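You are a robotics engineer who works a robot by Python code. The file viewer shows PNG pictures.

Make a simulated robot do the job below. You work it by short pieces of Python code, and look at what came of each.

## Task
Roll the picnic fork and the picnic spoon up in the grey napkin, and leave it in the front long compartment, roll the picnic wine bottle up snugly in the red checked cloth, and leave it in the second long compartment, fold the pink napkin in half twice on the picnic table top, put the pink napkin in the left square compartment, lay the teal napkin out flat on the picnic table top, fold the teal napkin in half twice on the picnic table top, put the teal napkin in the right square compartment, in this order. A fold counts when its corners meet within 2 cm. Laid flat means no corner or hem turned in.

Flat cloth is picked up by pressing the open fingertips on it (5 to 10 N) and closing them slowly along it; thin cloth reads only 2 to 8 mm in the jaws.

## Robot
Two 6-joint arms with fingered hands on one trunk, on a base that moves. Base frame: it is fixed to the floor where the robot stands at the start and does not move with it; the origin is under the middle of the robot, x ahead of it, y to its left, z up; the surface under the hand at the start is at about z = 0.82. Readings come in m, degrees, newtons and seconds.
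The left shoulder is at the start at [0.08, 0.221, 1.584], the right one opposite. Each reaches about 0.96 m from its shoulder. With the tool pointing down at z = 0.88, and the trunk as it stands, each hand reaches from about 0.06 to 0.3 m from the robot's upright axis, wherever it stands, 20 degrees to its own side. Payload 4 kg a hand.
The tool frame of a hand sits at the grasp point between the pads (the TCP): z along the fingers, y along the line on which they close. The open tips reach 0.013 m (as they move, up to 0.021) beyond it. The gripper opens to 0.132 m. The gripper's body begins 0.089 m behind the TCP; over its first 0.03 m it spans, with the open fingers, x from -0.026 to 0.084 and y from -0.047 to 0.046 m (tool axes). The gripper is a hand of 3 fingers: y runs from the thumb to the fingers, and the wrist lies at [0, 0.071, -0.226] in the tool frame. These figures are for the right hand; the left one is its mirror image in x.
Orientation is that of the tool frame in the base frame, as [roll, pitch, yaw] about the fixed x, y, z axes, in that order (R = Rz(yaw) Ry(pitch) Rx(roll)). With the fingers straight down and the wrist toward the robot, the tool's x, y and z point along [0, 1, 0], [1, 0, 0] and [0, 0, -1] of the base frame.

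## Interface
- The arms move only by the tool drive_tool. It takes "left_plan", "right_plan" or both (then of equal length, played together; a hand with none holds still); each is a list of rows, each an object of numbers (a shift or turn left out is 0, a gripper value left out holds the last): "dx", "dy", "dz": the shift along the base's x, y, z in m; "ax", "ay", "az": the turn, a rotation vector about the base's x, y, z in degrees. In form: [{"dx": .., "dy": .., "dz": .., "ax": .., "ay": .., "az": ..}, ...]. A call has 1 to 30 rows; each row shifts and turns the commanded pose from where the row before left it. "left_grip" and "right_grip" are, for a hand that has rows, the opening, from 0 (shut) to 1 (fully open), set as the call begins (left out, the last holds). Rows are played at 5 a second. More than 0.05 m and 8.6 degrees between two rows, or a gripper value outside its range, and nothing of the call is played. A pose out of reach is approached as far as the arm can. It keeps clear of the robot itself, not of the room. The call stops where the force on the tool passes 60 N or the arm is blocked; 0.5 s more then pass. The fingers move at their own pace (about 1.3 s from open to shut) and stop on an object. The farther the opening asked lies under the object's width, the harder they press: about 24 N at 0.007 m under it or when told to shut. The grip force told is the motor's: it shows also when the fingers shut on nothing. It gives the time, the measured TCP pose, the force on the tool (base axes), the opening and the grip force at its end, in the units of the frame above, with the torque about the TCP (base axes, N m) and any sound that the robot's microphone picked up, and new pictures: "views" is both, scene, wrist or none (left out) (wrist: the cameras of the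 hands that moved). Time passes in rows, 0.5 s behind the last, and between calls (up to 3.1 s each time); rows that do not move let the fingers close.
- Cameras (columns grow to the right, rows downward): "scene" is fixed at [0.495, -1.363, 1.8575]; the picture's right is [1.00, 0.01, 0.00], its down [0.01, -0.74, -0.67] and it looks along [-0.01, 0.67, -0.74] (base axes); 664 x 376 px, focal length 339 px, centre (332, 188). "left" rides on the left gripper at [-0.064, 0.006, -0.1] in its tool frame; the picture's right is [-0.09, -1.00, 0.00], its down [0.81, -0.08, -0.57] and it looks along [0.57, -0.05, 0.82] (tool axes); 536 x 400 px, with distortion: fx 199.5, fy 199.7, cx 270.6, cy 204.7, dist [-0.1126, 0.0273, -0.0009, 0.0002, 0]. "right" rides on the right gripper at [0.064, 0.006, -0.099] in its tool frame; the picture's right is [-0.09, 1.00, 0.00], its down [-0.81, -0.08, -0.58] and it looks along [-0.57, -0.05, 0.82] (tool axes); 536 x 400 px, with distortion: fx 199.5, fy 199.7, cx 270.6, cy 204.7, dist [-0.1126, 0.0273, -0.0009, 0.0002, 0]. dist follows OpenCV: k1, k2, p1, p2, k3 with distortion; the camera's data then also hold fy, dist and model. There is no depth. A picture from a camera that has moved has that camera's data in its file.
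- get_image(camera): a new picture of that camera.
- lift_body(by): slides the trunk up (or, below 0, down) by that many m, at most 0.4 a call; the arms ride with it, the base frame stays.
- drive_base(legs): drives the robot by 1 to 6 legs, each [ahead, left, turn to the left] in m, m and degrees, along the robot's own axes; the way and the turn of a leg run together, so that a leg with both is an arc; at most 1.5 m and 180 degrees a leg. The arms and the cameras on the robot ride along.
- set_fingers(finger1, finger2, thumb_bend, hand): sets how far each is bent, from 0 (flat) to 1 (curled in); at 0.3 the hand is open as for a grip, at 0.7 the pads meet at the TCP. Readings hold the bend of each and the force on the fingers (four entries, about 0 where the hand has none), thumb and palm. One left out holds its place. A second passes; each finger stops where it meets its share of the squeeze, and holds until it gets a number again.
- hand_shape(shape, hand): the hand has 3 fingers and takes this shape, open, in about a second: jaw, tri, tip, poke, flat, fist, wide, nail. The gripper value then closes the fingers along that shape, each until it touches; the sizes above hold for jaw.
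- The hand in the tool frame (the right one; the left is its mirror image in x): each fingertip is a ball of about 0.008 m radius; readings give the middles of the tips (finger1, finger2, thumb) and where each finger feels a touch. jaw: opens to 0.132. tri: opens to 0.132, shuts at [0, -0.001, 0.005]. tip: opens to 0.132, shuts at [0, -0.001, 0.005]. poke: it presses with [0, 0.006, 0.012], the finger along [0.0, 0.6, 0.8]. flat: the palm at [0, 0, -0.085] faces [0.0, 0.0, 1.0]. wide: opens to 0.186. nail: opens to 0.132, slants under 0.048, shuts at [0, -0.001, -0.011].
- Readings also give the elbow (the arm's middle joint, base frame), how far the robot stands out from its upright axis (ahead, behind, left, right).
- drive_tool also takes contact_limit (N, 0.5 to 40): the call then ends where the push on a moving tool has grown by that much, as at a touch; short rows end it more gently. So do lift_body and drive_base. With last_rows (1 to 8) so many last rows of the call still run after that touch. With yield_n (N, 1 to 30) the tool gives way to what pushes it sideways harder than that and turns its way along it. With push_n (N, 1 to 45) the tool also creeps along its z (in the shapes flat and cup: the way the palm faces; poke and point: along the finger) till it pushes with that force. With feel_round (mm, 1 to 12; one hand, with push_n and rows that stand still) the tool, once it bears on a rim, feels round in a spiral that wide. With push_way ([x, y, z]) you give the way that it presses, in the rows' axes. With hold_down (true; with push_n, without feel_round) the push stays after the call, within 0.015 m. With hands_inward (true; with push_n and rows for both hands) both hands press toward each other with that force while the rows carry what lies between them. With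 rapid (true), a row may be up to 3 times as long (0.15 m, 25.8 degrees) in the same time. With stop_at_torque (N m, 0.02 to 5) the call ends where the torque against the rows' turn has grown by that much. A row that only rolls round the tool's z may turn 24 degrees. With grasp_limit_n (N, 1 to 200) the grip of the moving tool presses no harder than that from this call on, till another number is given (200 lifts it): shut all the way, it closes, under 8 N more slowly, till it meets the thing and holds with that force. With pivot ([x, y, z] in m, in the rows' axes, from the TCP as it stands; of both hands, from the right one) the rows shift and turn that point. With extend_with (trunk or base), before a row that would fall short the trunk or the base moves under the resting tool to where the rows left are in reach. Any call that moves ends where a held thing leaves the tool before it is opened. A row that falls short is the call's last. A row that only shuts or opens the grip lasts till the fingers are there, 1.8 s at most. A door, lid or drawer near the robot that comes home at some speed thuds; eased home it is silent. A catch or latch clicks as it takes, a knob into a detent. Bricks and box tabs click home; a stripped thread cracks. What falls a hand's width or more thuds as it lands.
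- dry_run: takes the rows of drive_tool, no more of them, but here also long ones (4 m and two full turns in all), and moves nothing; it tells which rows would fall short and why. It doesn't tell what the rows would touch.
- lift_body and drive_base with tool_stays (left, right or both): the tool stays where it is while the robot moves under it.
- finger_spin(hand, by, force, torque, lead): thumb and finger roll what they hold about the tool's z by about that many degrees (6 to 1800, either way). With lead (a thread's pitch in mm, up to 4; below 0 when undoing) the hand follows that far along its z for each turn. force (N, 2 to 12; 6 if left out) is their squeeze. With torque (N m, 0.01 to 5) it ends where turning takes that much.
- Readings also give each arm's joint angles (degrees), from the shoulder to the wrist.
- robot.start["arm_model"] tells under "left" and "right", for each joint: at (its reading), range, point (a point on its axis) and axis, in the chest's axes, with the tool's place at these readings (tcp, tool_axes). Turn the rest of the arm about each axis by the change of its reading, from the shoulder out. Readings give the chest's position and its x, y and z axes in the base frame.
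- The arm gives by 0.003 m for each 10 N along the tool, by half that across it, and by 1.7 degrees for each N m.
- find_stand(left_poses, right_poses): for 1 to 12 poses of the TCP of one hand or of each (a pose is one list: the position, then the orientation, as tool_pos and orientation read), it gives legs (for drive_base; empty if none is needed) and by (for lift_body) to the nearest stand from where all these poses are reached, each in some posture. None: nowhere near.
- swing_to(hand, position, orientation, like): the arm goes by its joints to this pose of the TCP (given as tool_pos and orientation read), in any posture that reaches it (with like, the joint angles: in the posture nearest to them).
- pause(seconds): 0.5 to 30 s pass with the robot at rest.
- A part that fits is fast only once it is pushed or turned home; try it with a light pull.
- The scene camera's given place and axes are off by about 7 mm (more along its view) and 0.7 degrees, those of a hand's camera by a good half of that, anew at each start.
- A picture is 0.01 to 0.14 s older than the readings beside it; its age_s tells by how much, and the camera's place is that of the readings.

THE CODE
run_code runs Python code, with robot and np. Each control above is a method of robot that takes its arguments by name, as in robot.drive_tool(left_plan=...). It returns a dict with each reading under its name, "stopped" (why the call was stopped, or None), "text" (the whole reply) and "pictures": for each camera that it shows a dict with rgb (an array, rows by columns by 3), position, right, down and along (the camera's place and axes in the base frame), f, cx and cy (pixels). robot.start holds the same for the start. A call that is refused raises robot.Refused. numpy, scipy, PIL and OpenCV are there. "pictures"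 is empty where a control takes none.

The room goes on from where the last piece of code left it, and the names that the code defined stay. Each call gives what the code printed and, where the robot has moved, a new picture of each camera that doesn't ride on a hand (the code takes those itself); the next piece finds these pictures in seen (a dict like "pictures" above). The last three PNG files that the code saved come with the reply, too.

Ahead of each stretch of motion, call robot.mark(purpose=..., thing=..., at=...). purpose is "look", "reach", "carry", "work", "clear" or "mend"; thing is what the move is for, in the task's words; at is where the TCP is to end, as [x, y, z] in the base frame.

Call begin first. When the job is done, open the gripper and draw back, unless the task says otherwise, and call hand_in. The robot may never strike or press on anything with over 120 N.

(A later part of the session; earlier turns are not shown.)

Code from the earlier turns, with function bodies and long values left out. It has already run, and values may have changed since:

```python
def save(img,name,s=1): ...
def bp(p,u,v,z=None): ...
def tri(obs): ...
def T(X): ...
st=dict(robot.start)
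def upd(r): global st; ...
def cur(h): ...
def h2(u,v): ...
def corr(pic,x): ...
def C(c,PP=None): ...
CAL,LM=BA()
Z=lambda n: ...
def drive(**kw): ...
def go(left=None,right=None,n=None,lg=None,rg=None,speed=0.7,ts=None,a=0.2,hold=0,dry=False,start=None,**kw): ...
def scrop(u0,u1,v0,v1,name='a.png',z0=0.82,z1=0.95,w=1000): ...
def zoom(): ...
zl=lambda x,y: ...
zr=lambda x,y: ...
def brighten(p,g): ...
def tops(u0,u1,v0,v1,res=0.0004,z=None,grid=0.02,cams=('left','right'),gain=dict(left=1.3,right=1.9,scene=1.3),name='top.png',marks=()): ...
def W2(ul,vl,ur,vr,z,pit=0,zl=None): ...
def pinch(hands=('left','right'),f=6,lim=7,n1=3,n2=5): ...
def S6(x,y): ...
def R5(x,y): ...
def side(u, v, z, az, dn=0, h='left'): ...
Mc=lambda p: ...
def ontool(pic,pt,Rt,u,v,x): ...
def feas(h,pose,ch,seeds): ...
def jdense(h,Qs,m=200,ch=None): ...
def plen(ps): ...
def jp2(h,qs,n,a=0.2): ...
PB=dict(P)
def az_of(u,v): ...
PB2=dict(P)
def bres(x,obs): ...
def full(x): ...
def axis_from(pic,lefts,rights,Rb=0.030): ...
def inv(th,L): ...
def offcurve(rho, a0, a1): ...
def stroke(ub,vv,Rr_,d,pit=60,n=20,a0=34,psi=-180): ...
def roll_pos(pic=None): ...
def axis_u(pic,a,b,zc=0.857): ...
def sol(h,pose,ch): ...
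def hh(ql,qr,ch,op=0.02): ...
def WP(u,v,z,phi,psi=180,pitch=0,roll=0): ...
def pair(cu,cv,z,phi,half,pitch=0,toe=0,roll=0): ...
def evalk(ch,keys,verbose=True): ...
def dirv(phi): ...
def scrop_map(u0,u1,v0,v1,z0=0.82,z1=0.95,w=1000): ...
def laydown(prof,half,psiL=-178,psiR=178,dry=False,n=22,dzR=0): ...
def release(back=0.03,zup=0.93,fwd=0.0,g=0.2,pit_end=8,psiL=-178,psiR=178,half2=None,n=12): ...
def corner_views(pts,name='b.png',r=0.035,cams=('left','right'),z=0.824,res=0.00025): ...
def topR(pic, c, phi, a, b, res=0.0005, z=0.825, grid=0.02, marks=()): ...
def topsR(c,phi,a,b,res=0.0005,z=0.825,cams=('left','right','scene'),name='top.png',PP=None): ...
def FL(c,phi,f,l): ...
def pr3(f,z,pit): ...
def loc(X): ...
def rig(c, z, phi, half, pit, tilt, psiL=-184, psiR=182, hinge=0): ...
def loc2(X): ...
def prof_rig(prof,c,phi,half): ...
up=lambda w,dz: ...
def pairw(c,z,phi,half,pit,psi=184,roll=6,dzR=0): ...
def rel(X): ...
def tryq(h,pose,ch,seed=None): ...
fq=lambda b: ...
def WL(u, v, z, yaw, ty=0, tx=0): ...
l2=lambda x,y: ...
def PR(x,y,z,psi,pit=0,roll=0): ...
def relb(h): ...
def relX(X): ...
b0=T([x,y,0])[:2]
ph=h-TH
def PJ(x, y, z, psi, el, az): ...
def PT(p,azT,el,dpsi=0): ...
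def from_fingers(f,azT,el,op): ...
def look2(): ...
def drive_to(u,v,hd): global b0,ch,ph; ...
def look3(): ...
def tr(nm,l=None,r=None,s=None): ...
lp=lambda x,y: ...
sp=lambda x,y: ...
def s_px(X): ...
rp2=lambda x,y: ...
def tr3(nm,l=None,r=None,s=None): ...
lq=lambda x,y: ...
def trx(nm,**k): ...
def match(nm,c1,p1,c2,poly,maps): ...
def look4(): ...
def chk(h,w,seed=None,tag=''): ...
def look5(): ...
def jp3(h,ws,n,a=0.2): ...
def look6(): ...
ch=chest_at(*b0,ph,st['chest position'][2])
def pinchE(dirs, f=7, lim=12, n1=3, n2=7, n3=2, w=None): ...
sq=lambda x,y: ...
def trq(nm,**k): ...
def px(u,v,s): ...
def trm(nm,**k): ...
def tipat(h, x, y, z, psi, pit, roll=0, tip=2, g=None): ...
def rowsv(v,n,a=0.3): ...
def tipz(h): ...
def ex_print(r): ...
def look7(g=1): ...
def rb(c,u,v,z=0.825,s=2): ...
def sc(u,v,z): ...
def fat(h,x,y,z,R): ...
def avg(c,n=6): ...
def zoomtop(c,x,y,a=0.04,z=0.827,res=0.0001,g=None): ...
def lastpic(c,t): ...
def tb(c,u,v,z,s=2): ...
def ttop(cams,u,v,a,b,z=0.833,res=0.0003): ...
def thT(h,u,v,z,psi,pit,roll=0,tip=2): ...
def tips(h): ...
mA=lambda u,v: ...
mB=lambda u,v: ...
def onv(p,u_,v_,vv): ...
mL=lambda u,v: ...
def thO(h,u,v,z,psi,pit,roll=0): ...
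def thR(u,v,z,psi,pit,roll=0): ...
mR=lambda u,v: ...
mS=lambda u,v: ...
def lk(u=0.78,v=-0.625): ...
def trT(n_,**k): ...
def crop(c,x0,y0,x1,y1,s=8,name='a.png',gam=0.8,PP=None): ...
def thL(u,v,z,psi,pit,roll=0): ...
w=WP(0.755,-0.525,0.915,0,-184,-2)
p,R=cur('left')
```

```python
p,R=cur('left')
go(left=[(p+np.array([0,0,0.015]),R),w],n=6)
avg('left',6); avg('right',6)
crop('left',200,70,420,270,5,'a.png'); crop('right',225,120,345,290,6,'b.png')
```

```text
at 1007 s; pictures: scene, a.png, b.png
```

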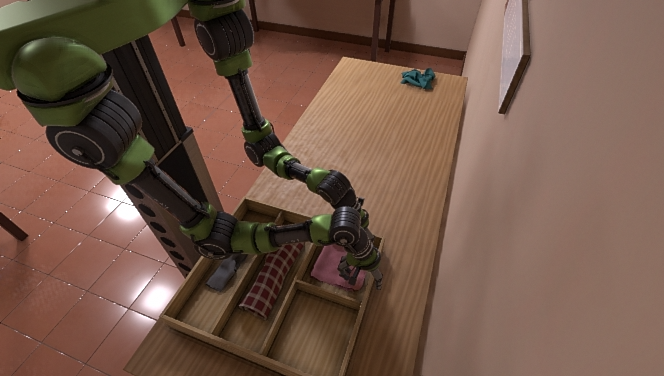

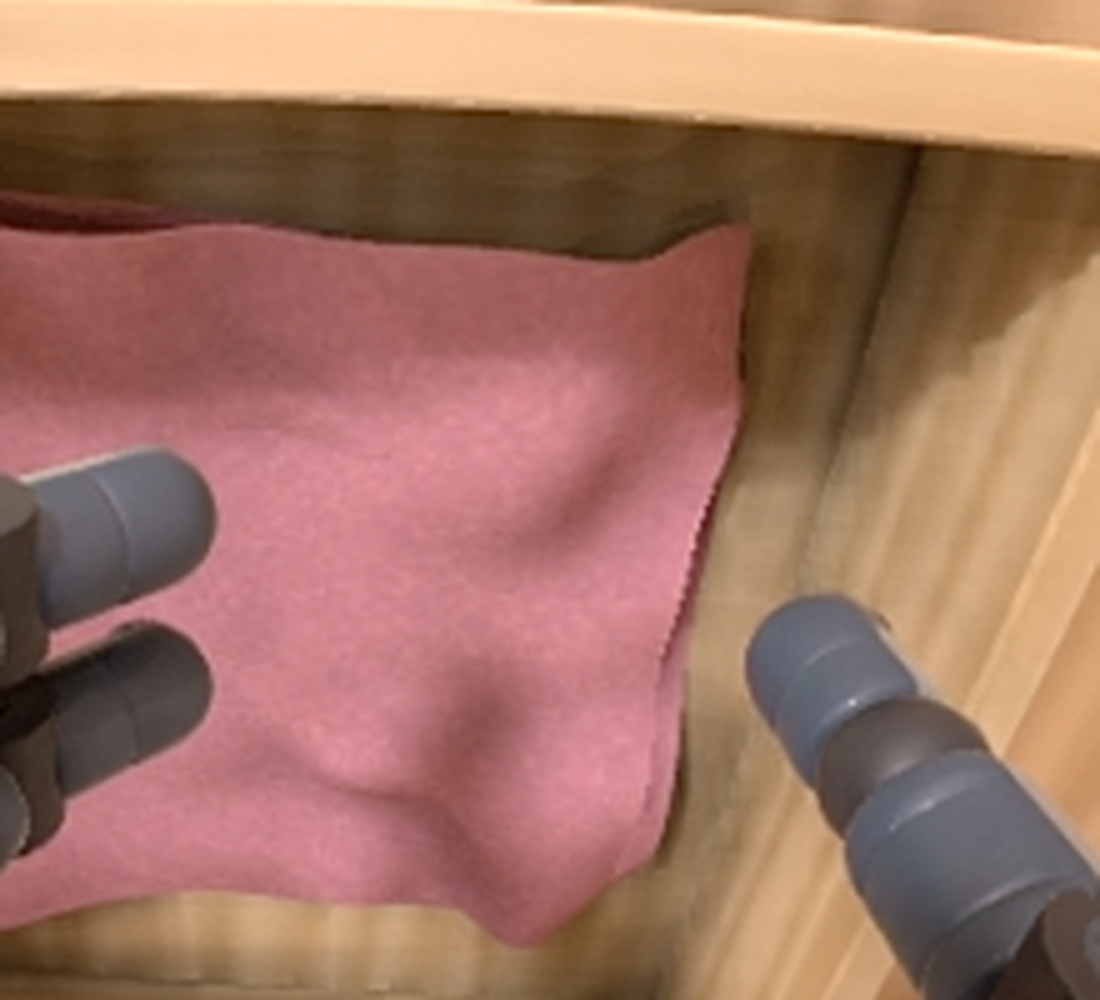

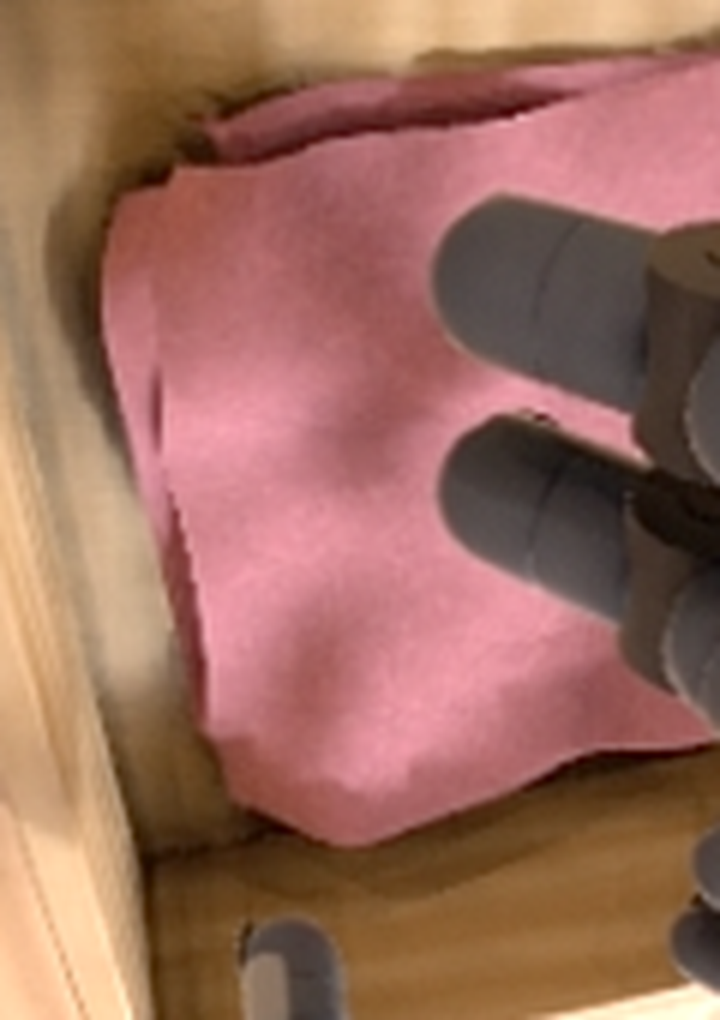

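```python
def cp(x0,y0,s): return lambda x,y:(x0+x/s-0.5,y0+y/s-0.5)
L_=cp(200,70,5); R_=cp(225,120,6)
def tr2(nm,**k):
    r=tri([(C(c),*v) for c,v in k.items()]); print(nm,np.round(T(r[0]),4),np.round(r[1],4)); return T(r[0])
try:
    tr2('tongue',left=L_(750,228),right=R_(235,800))
    tr2('S2',left=L_(652,860),right=R_(120,197))
except Exception as e: print('err',e)
for nm,q,z in [('S2',R_(120,197),0.838),('A4',R_(178,165),0.838),('Kb',R_(205,122),0.831)]:
    print(nm,np.round(T(bp(C('right'),*q,z)),4))
ttop(('right','left'),0.78,-0.625,(-0.05,0.07),(-0.06,0.06),z=0.836,res=0.0002)
```

```text
tongue [ 0.818 -0.488  0.836] [0. 0.]
S2 [ 0.826 -0.642  0.829] [0.006 0.006]
S2 [ 0.819 -0.647  0.838]
A4 [ 0.808 -0.651  0.838]
Kb [ 0.802 -0.655  0.831]
Traceback (most recent call last):
  File "code409", line 11, in <module>
    ttop(('right','left'),0.78,-0.625,(-0.05,0.07),(-0.06,0.06),z=0.836,res=0.0002)
    ~~~~^^^^^^^^^^^^^^^^^^^^^^^^^^^^^^^^^^^^^^^^^^^^^^^^^^^^^^^^^^^^^^^^^^^^^^^^^^^
  File "code359", line 7, in ttop
    out.append(topR(pic,(u,v),0,a,b,res,z,grid=0.02))
               ~~~~^^^^^^^^^^^^^^^^^^^^^^^^^^^^^^^^^
  File "code163", line 5, in topR
    fs=np.arange(a,-a,-res);ls=np.arange(b,-b,-res);Lf,Ff=np.meshgrid(ls,fs);d=dirv(phi)
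                   ^^
TypeError: bad operand type for unary -: 'tuple'
at 1007 s; pictures: none, as the robot has not moved
```

```python
w=thR(0.815,-0.645,0.8375,180,-10)
robot.mark(purpose='mend',thing='pink napkin',at=w[0].tolist())
go(right=[thR(0.833,-0.646,0.915,180,-9),thR(0.832,-0.646,0.86,180,-10),thR(0.832,-0.646,0.8385,180,-10)],n=11,contact_limit=5)
print(tips('right'),st['right_force'])
avg('left',4); avg('right',4)
crop('left',280,180,400,290,8,'a.png'); crop('right',100,120,300,270,6,'b.png')
```

```text
[array([ 0.74 , -0.657,  0.853]), array([ 0.739, -0.633,  0.854]), array([ 0.833, -0.645,  0.839])] [-0.4, 0.6, 1.1]
at 1012 s; pictures: scene, a.png, b.png
```

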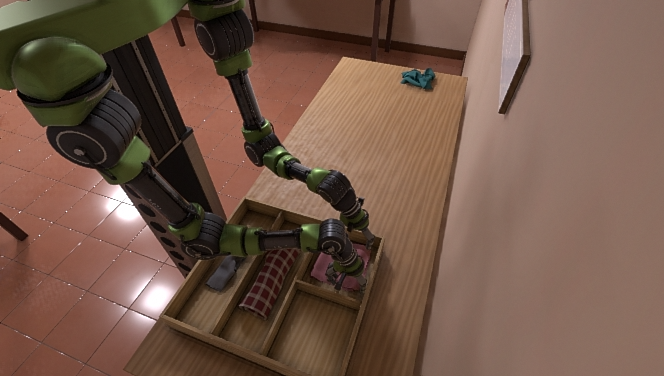

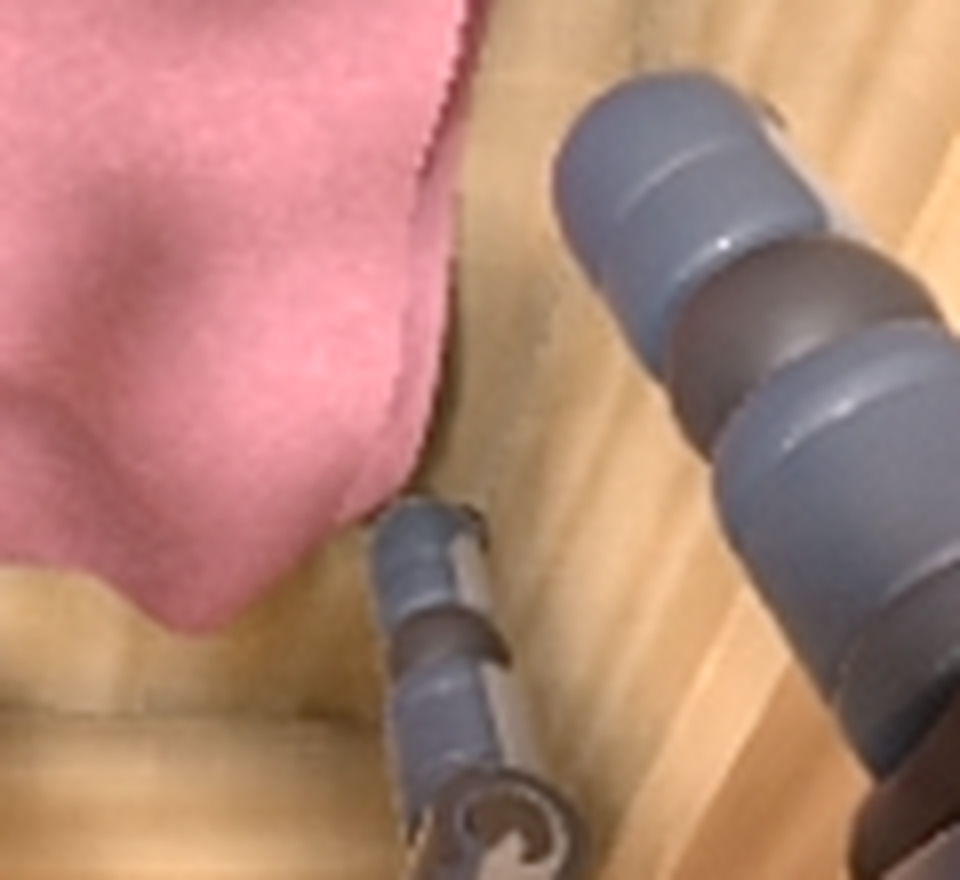

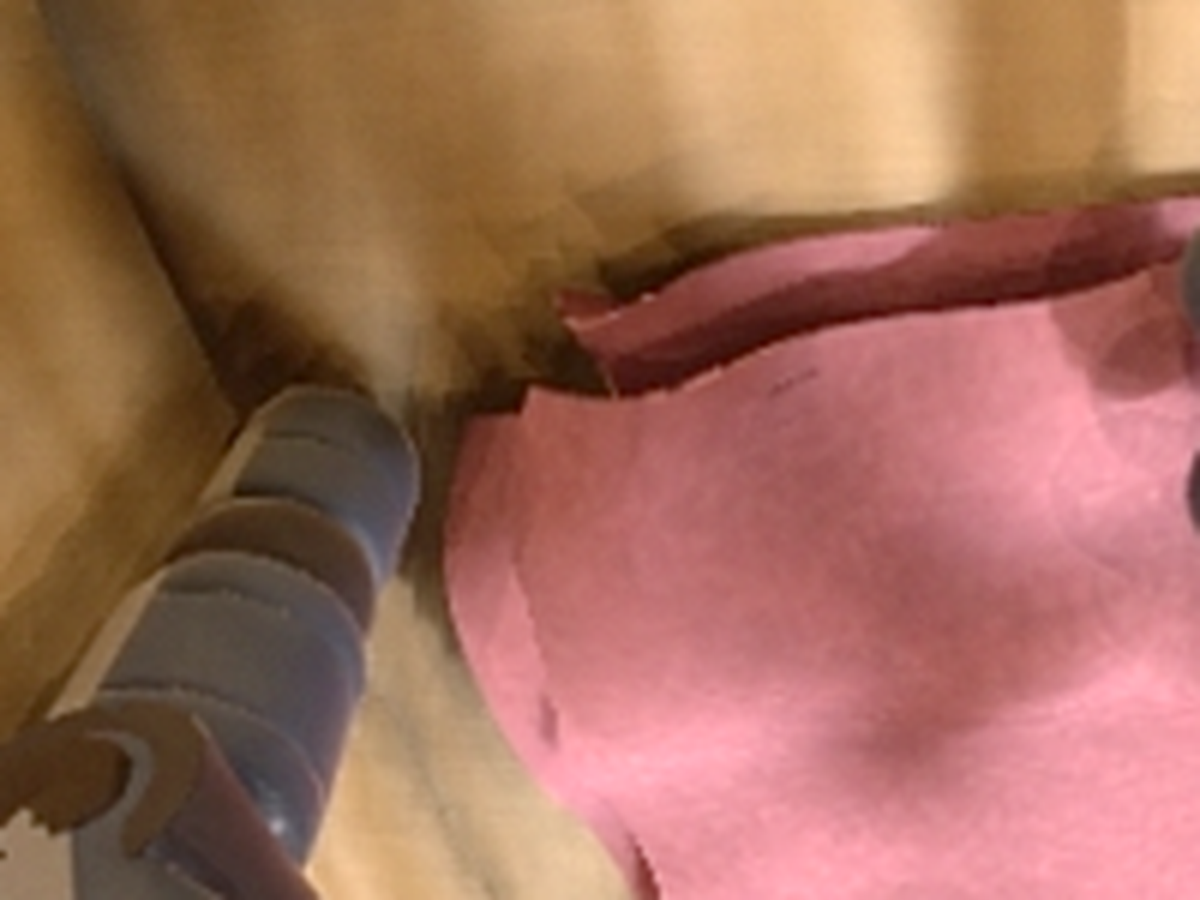

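```python
Pp=lastpic('right',1007)
R2=cp(100,120,6)
import copy
c_old=corr(Pp,CAL['right']) if True else None
for nm,a,b in [('S2',R_(120,197),R2(470,418)),('A4',R_(178,165),R2(530,387)),('Kb',R_(205,127),R2(565,320)),('K?',R_(192,117),R2(558,293))]:
    r=tri([(c_old,*a),(C('right'),*b)]); print(nm,np.round(T(r[0]),4),np.round(r[1],4))
crop('right',170,155,230,205,16,'b.png',gam=0.55)
```

```text
S2 [ 0.819 -0.649  0.841] [0.001 0.001]
A4 [ 0.809 -0.656  0.851] [0.001 0.001]
Kb [ 0.804 -0.661  0.85 ] [0.001 0.001]
K? [ 0.805 -0.661  0.844] [0.001 0.001]
at 1012 s; pictures: b.png
```

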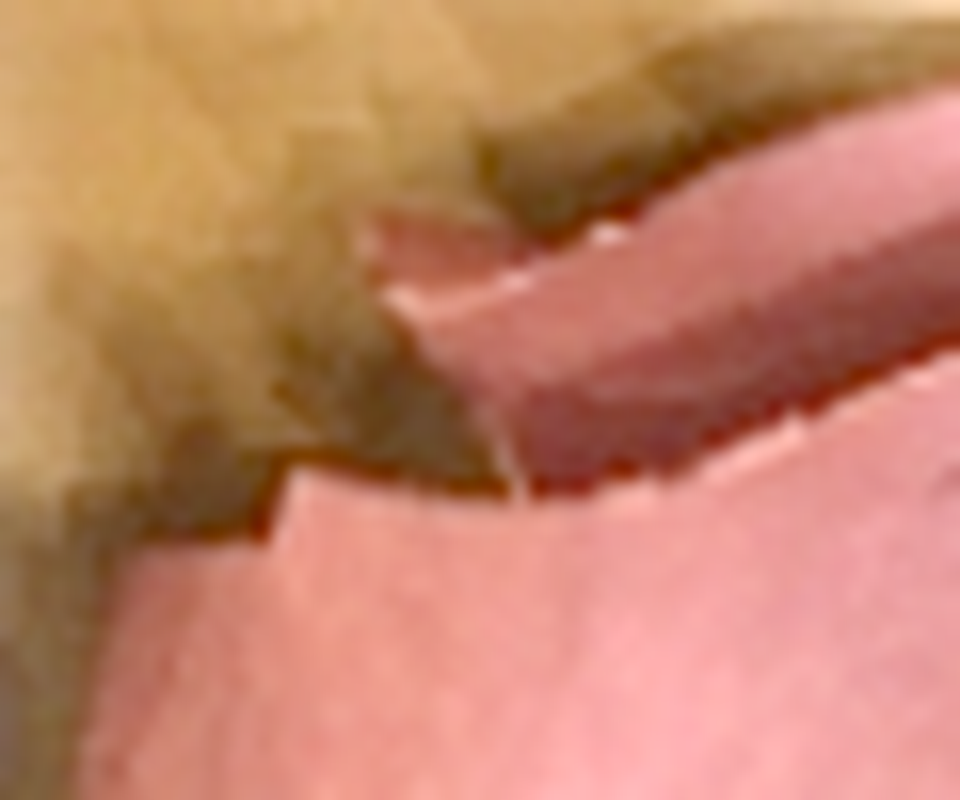

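```python
for nm,q,z in [('S2',R2(470,418),0.835),('A4',R2(530,387),0.84),('Kb',R2(565,320),0.835),('K1',R2(558,293),0.83)]:
    print(nm,np.round(T(bp(C('right'),*q,z)),4))
go(right=[thR(0.814,-0.646,0.8375,180,-10)],n=5)
print(tips('right'),st['right_force'])
avg('right',3); crop('right',100,120,300,270,5,'a.png')
go(right=[thR(0.829,-0.648,0.842,180,-10)],n=4)
avg('right',4); crop('right',100,120,300,270,6,'b.png')
```

```text
S2 [ 0.822 -0.646  0.835]
A4 [ 0.813 -0.651  0.84 ]
Kb [ 0.808 -0.656  0.835]
K1 [ 0.81  -0.657  0.83 ]
[array([ 0.723, -0.656,  0.852]), array([ 0.723, -0.632,  0.853]), array([ 0.815, -0.645,  0.837])] [-0.3, -0.6, 2.8]
at 1015 s; pictures: scene, a.png, b.png
```

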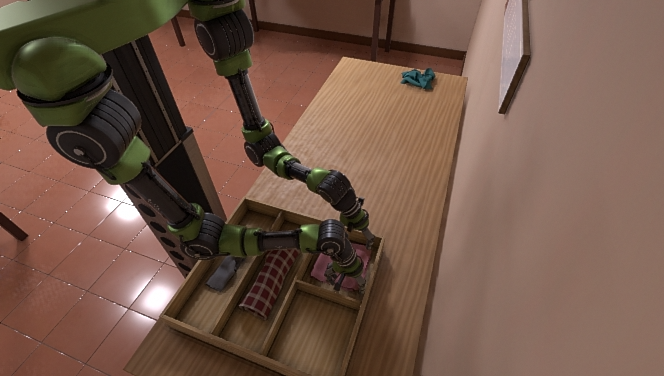

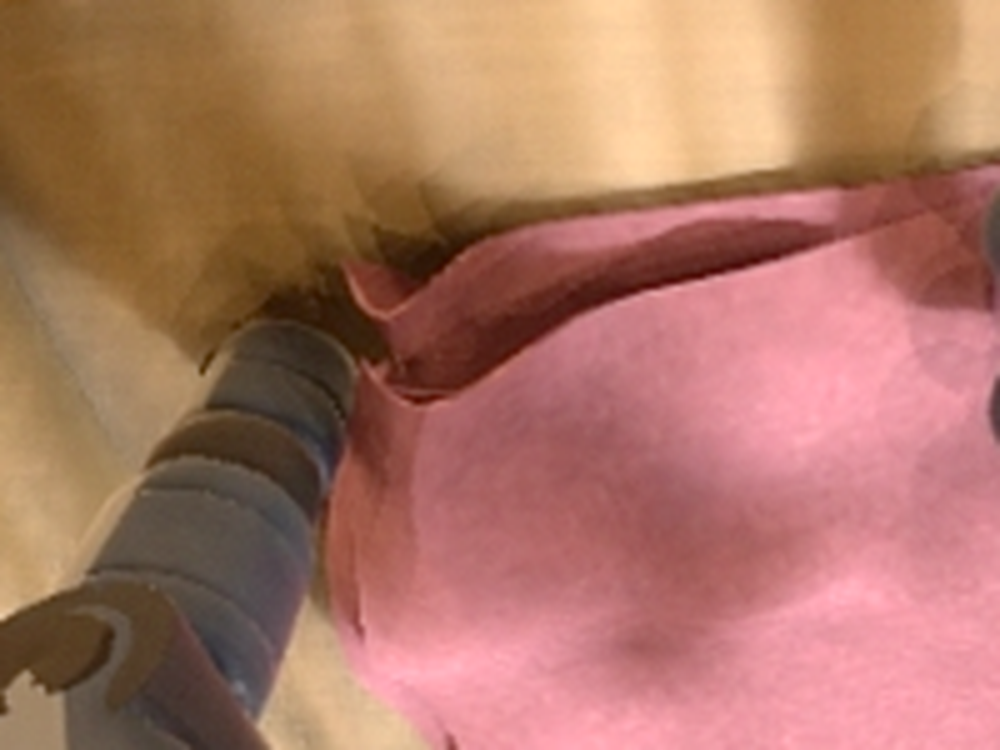

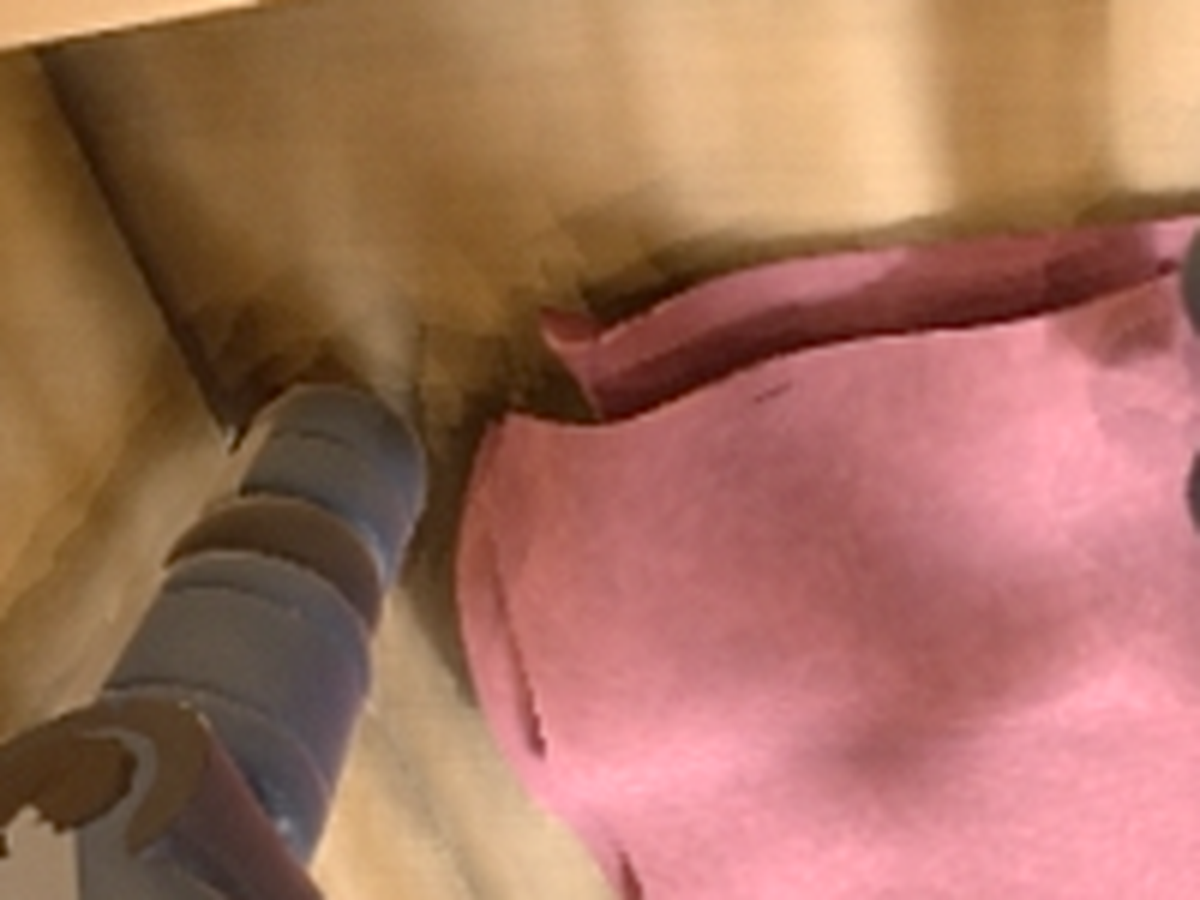

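```python
for nm,q,z in [('S2',R2(497,425),0.835),('S2',R2(497,425),0.842),('A4',R2(510,413),0.84),('Kb',R2(543,315),0.835),('Kb',R2(543,315),0.83)]:
    print(nm,np.round(T(bp(C('right'),*q,z)),4))
avg('left',6); avg('scene',10)
crop('left',280,180,400,290,8,'a.png')
crop('scene',330,262,380,305,18,'b.png')
```

```text
S2 [ 0.818 -0.648  0.835]
S2 [ 0.815 -0.651  0.842]
A4 [ 0.814 -0.651  0.84 ]
Kb [ 0.809 -0.66   0.835]
Kb [ 0.81  -0.658  0.83 ]
at 1015 s; pictures: a.png, b.png
```

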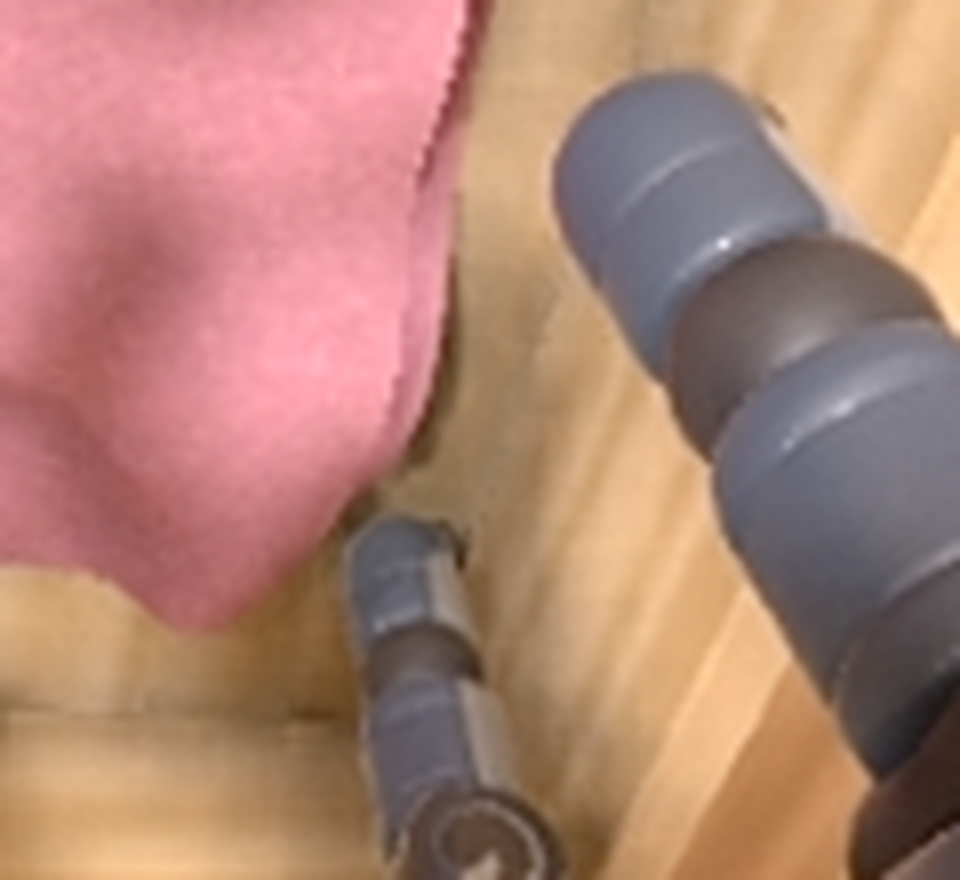

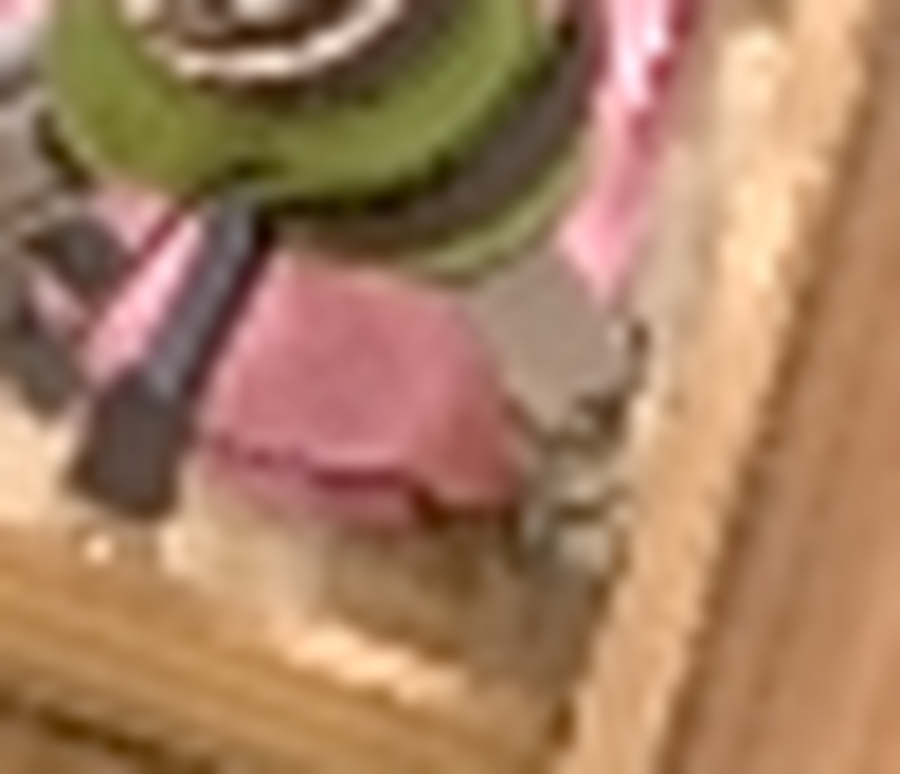

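```python
for ps in (174,186):
    p,R=thR(0.804,-0.673,0.838,ps,-10); print(ps,np.round(T(p+R@np.array([0.012,0.022,0.005])),3))
ps=174 if T(thR(0.804,-0.673,0.838,174,-10)[0])[1]>-0.673 else 186
w=thR(0.806,-0.655,0.838,ps,-10)
robot.mark(purpose='mend',thing='pink napkin',at=w[0].tolist())
go(right=[thR(0.825,-0.668,0.841,(180+ps)/2,-10),thR(0.812,-0.675,0.839,ps,-10),thR(0.804,-0.673,0.838,ps,-10),w],n=11)
print(tips('right'),st['right_force'])
avg('right',3); crop('right',100,120,300,270,5,'a.png')
go(right=[thR(0.808,-0.672,0.843,ps,-10)],n=4)
avg('right',4); crop('right',100,120,300,290,6,'b.png')
```

```text
174 [ 0.712 -0.675  0.853]
186 [ 0.715 -0.694  0.853]
[array([ 0.715, -0.656,  0.854]), array([ 0.717, -0.632,  0.855]), array([ 0.809, -0.654,  0.84 ])] [0.3, 0.2, 0.2]
at 1019 s; pictures: scene, a.png, b.png
```

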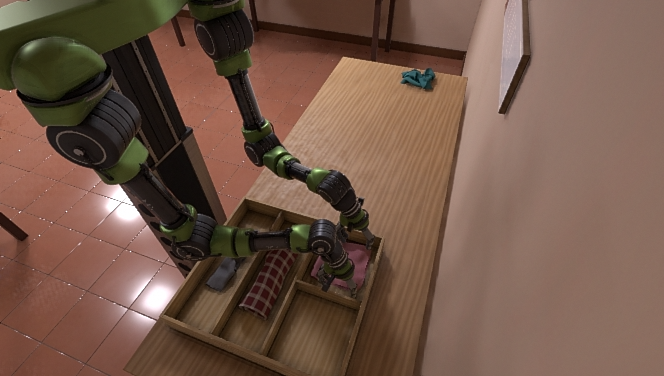

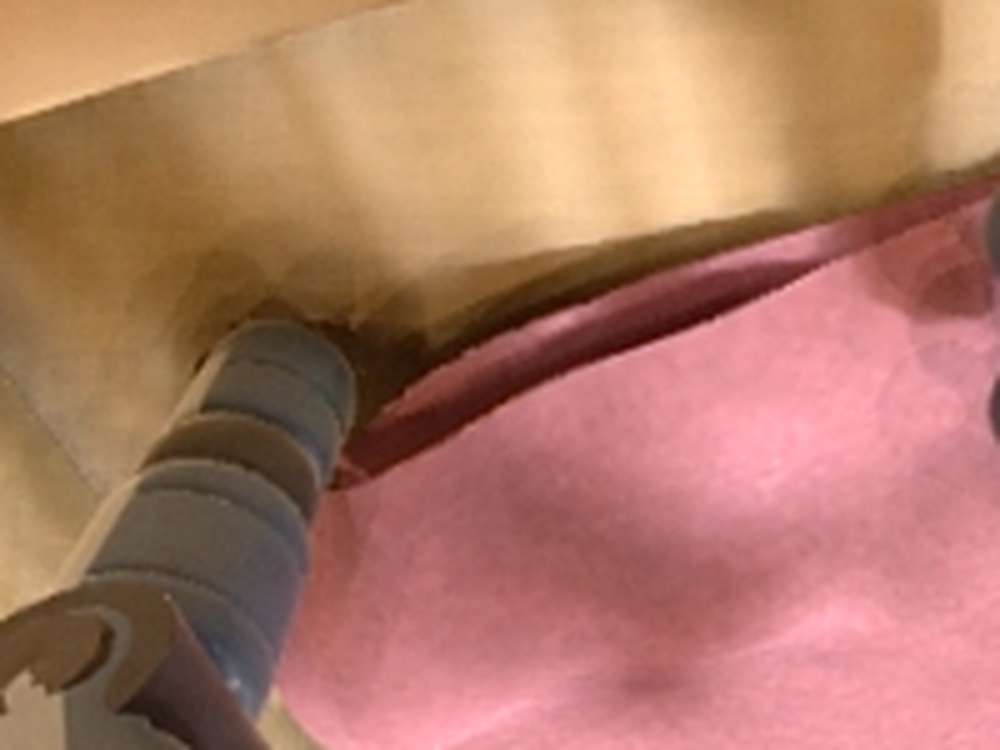

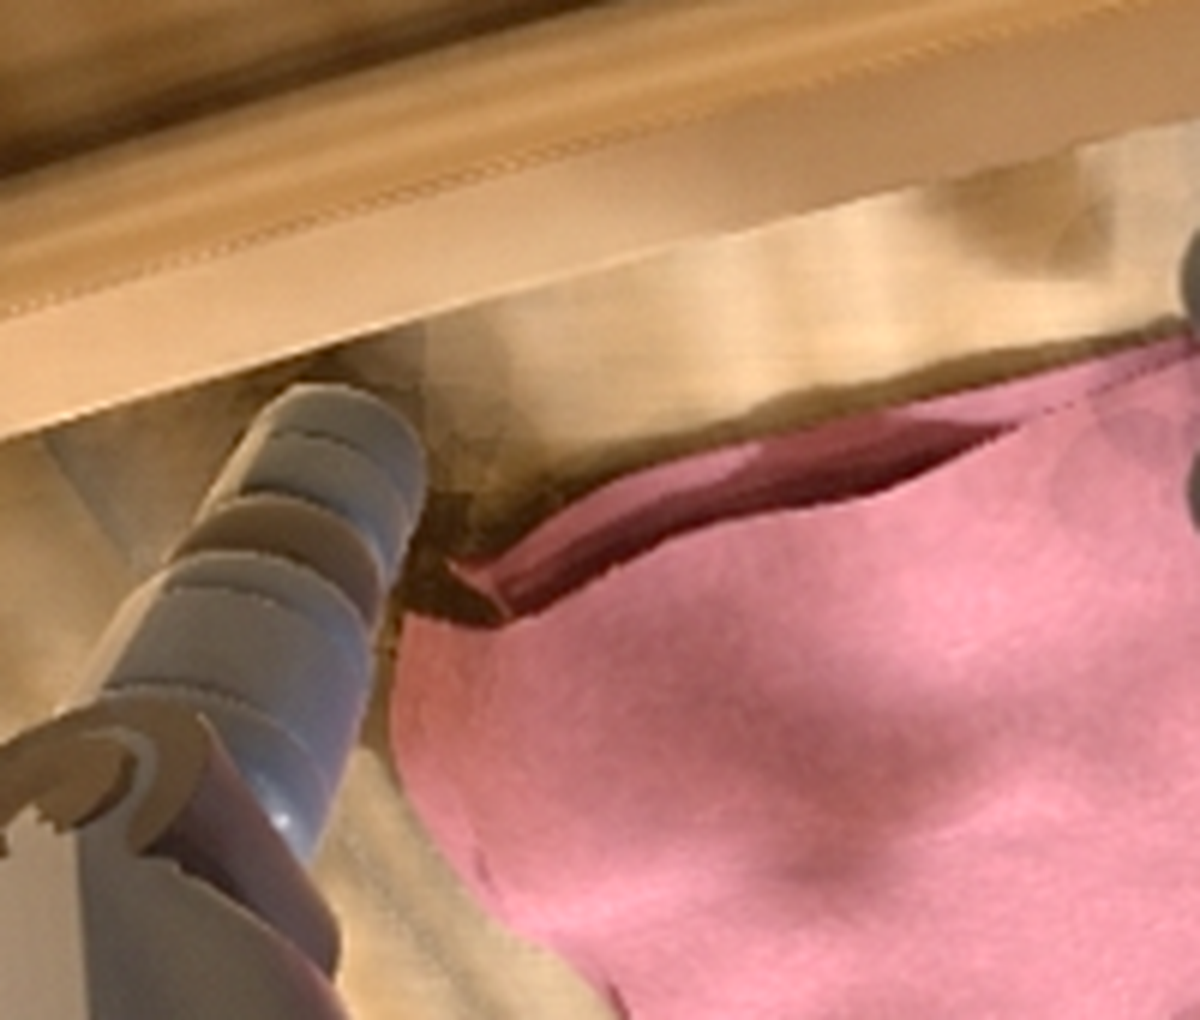

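```python
for nm,q,z in [('A4',R2(405,615),0.84),('A4',R2(405,615),0.835),('Kb',R2(450,563),0.835),('Kb',R2(450,563),0.83)]:
    print(nm,np.round(T(bp(C('right'),*q,z)),4))
avg('right',10); crop('right',150,195,210,245,16,'b.png',gam=0.5)
```

```text
A4 [ 0.815 -0.65   0.84 ]
A4 [ 0.818 -0.646  0.835]
Kb [ 0.809 -0.652  0.835]
Kb [ 0.812 -0.649  0.83 ]
at 1019 s; pictures: b.png
```

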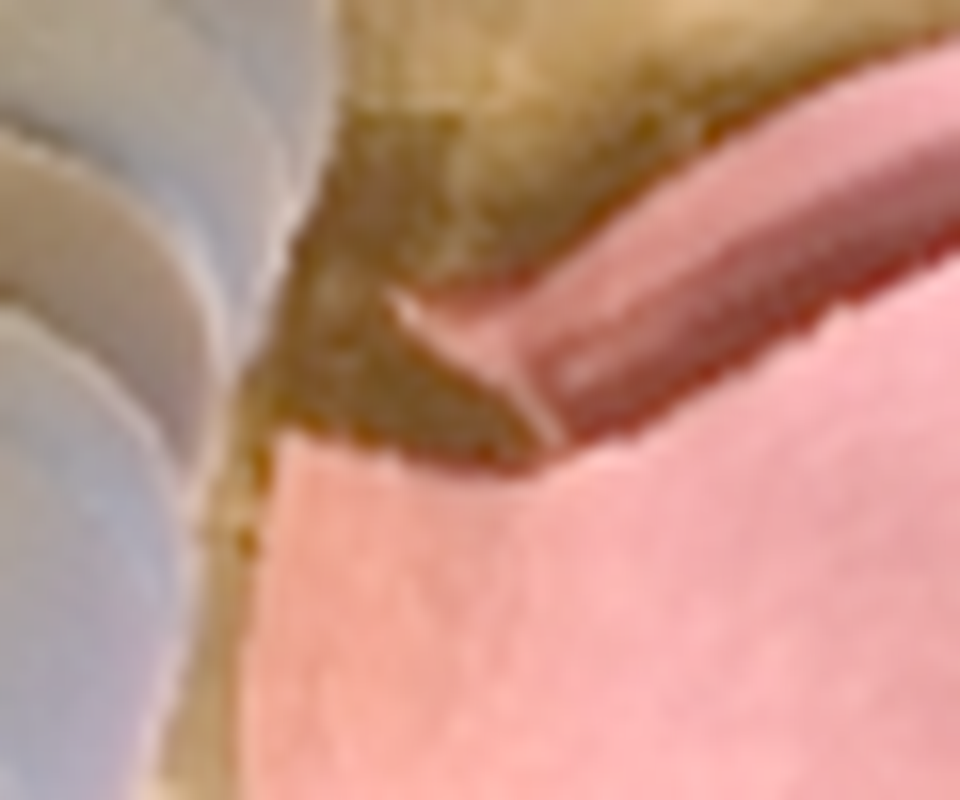

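```python
print(type(PB), list(PB.keys()), list(PB2.keys()))
for D,nm in ((PB,'a.png'),(PB2,'b.png')):
    ims=[]
    for c in D:
        if c!='scene':
            print(nm,c,np.round(T(np.array(D[c]['position'])),3))
            ims.append(np.clip((D[c]['rgb']/255.)**0.7*255,0,255).astype(np.uint8))
    save(np.hstack(ims),nm,1.5)
avg('scene',16)
crop('scene',392,58,444,98,20,'c.png',gam=0.6)
```

```text
<class 'dict'> ['scene', 'left', 'right'] ['scene', 'left', 'right']
a.png left [0.551 0.403 0.987]
a.png right [ 0.328 -0.297  1.019]
b.png left [0.543 0.494 0.982]
b.png right [ 0.328 -0.297  1.019]
at 1019 s; pictures: a.png, b.png, c.png
```

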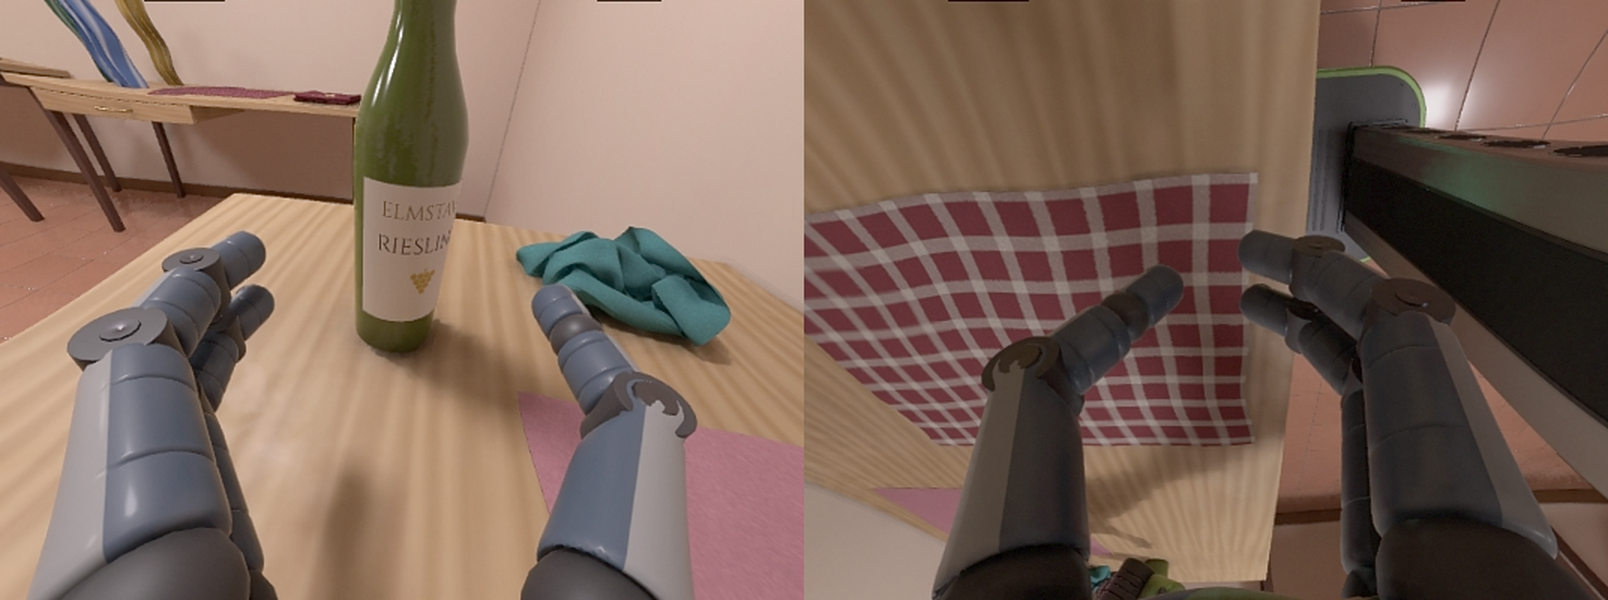

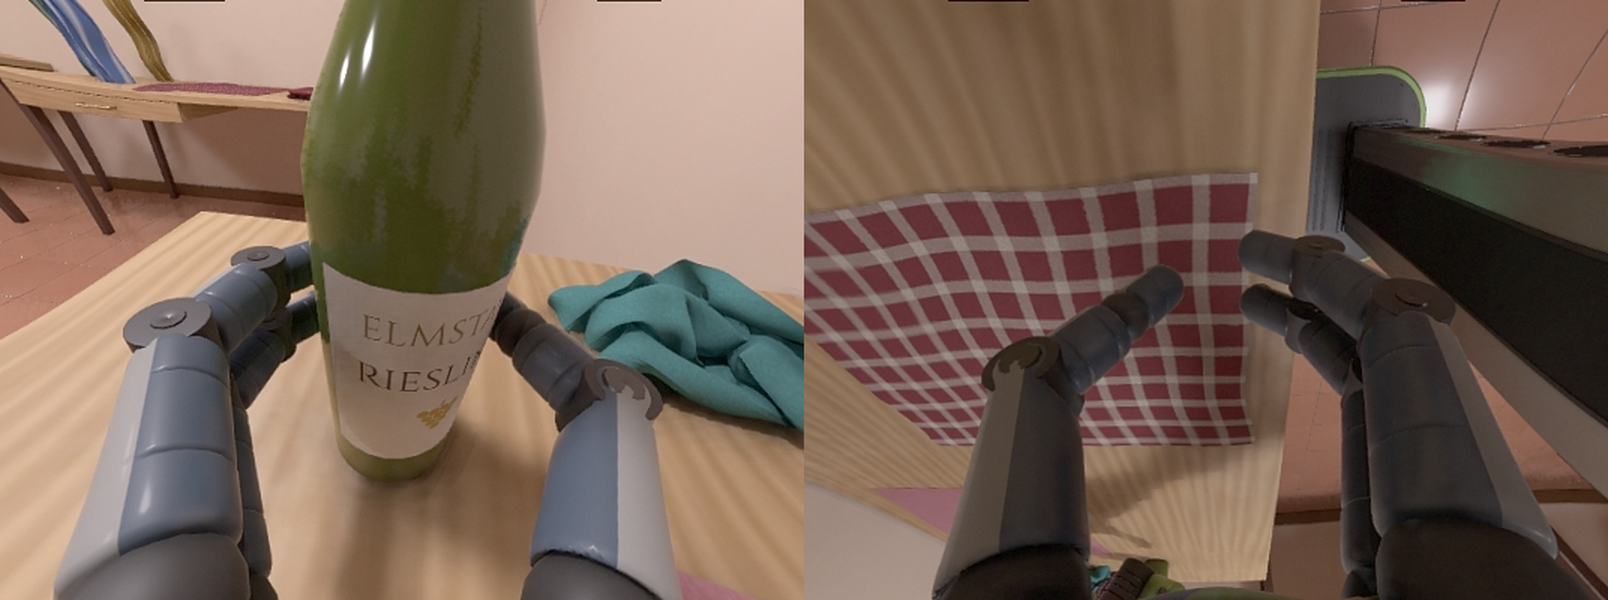

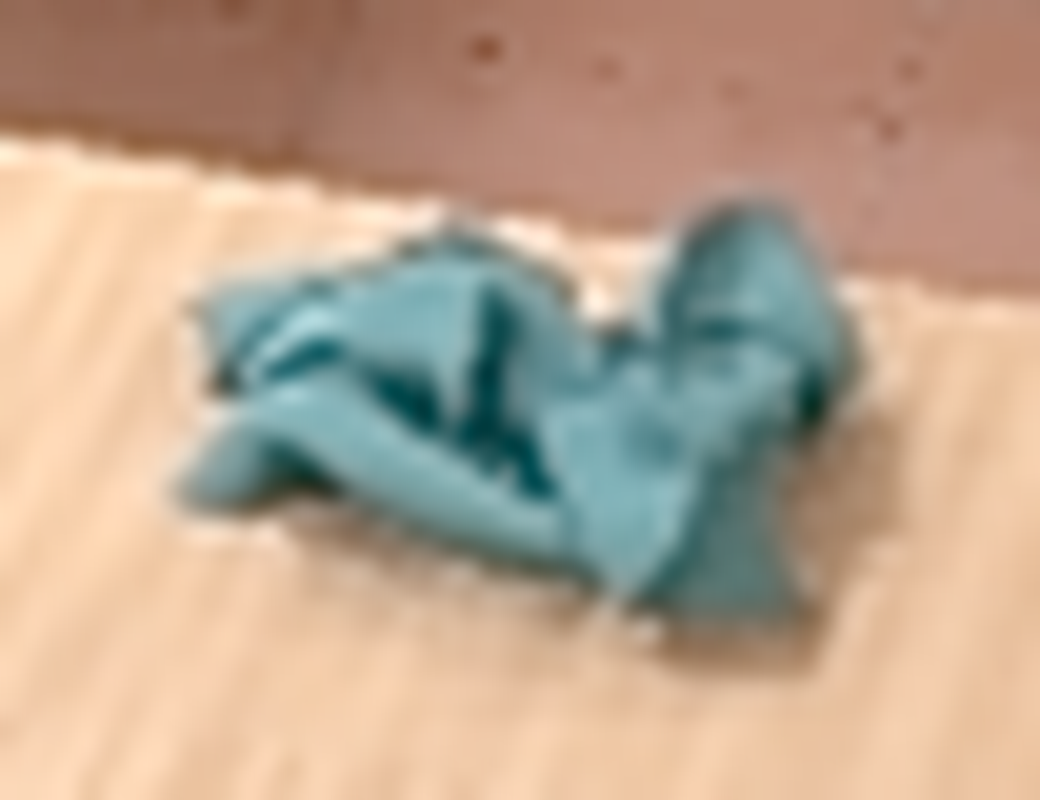

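```python
print(b0,ph)
wl=PR(0.57,0.12,1.01,-180,6); wr=PR(0.57,-0.12,1.01,180,6)
print(evalk(ch,[(wl,wr)]))
robot.mark(purpose='clear',thing='pink napkin',at=wr[0].tolist())
p,R=cur('right'); pl,Rl=cur('left')
go(left=[(pl+np.array([0,0,0.03]),Rl),wl],right=[(p+np.array([0,0,0.09]),R),wr],n=9)
print(relb('left'),relb('right'),st['right_shape'])
avg('right',6); crop('right',150,100,400,300,5,'b.png')
```

```text
[ 0.227 -0.565] -0.40000000000000213
     [-14, 9, 112, -11, -76, -167] [-14, 9, 112, -10, -76, -167] hh 0.124
True
[0.57  0.119 1.011] [ 0.57  -0.12   1.009] fingers
at 1021 s; pictures: scene, b.png
```

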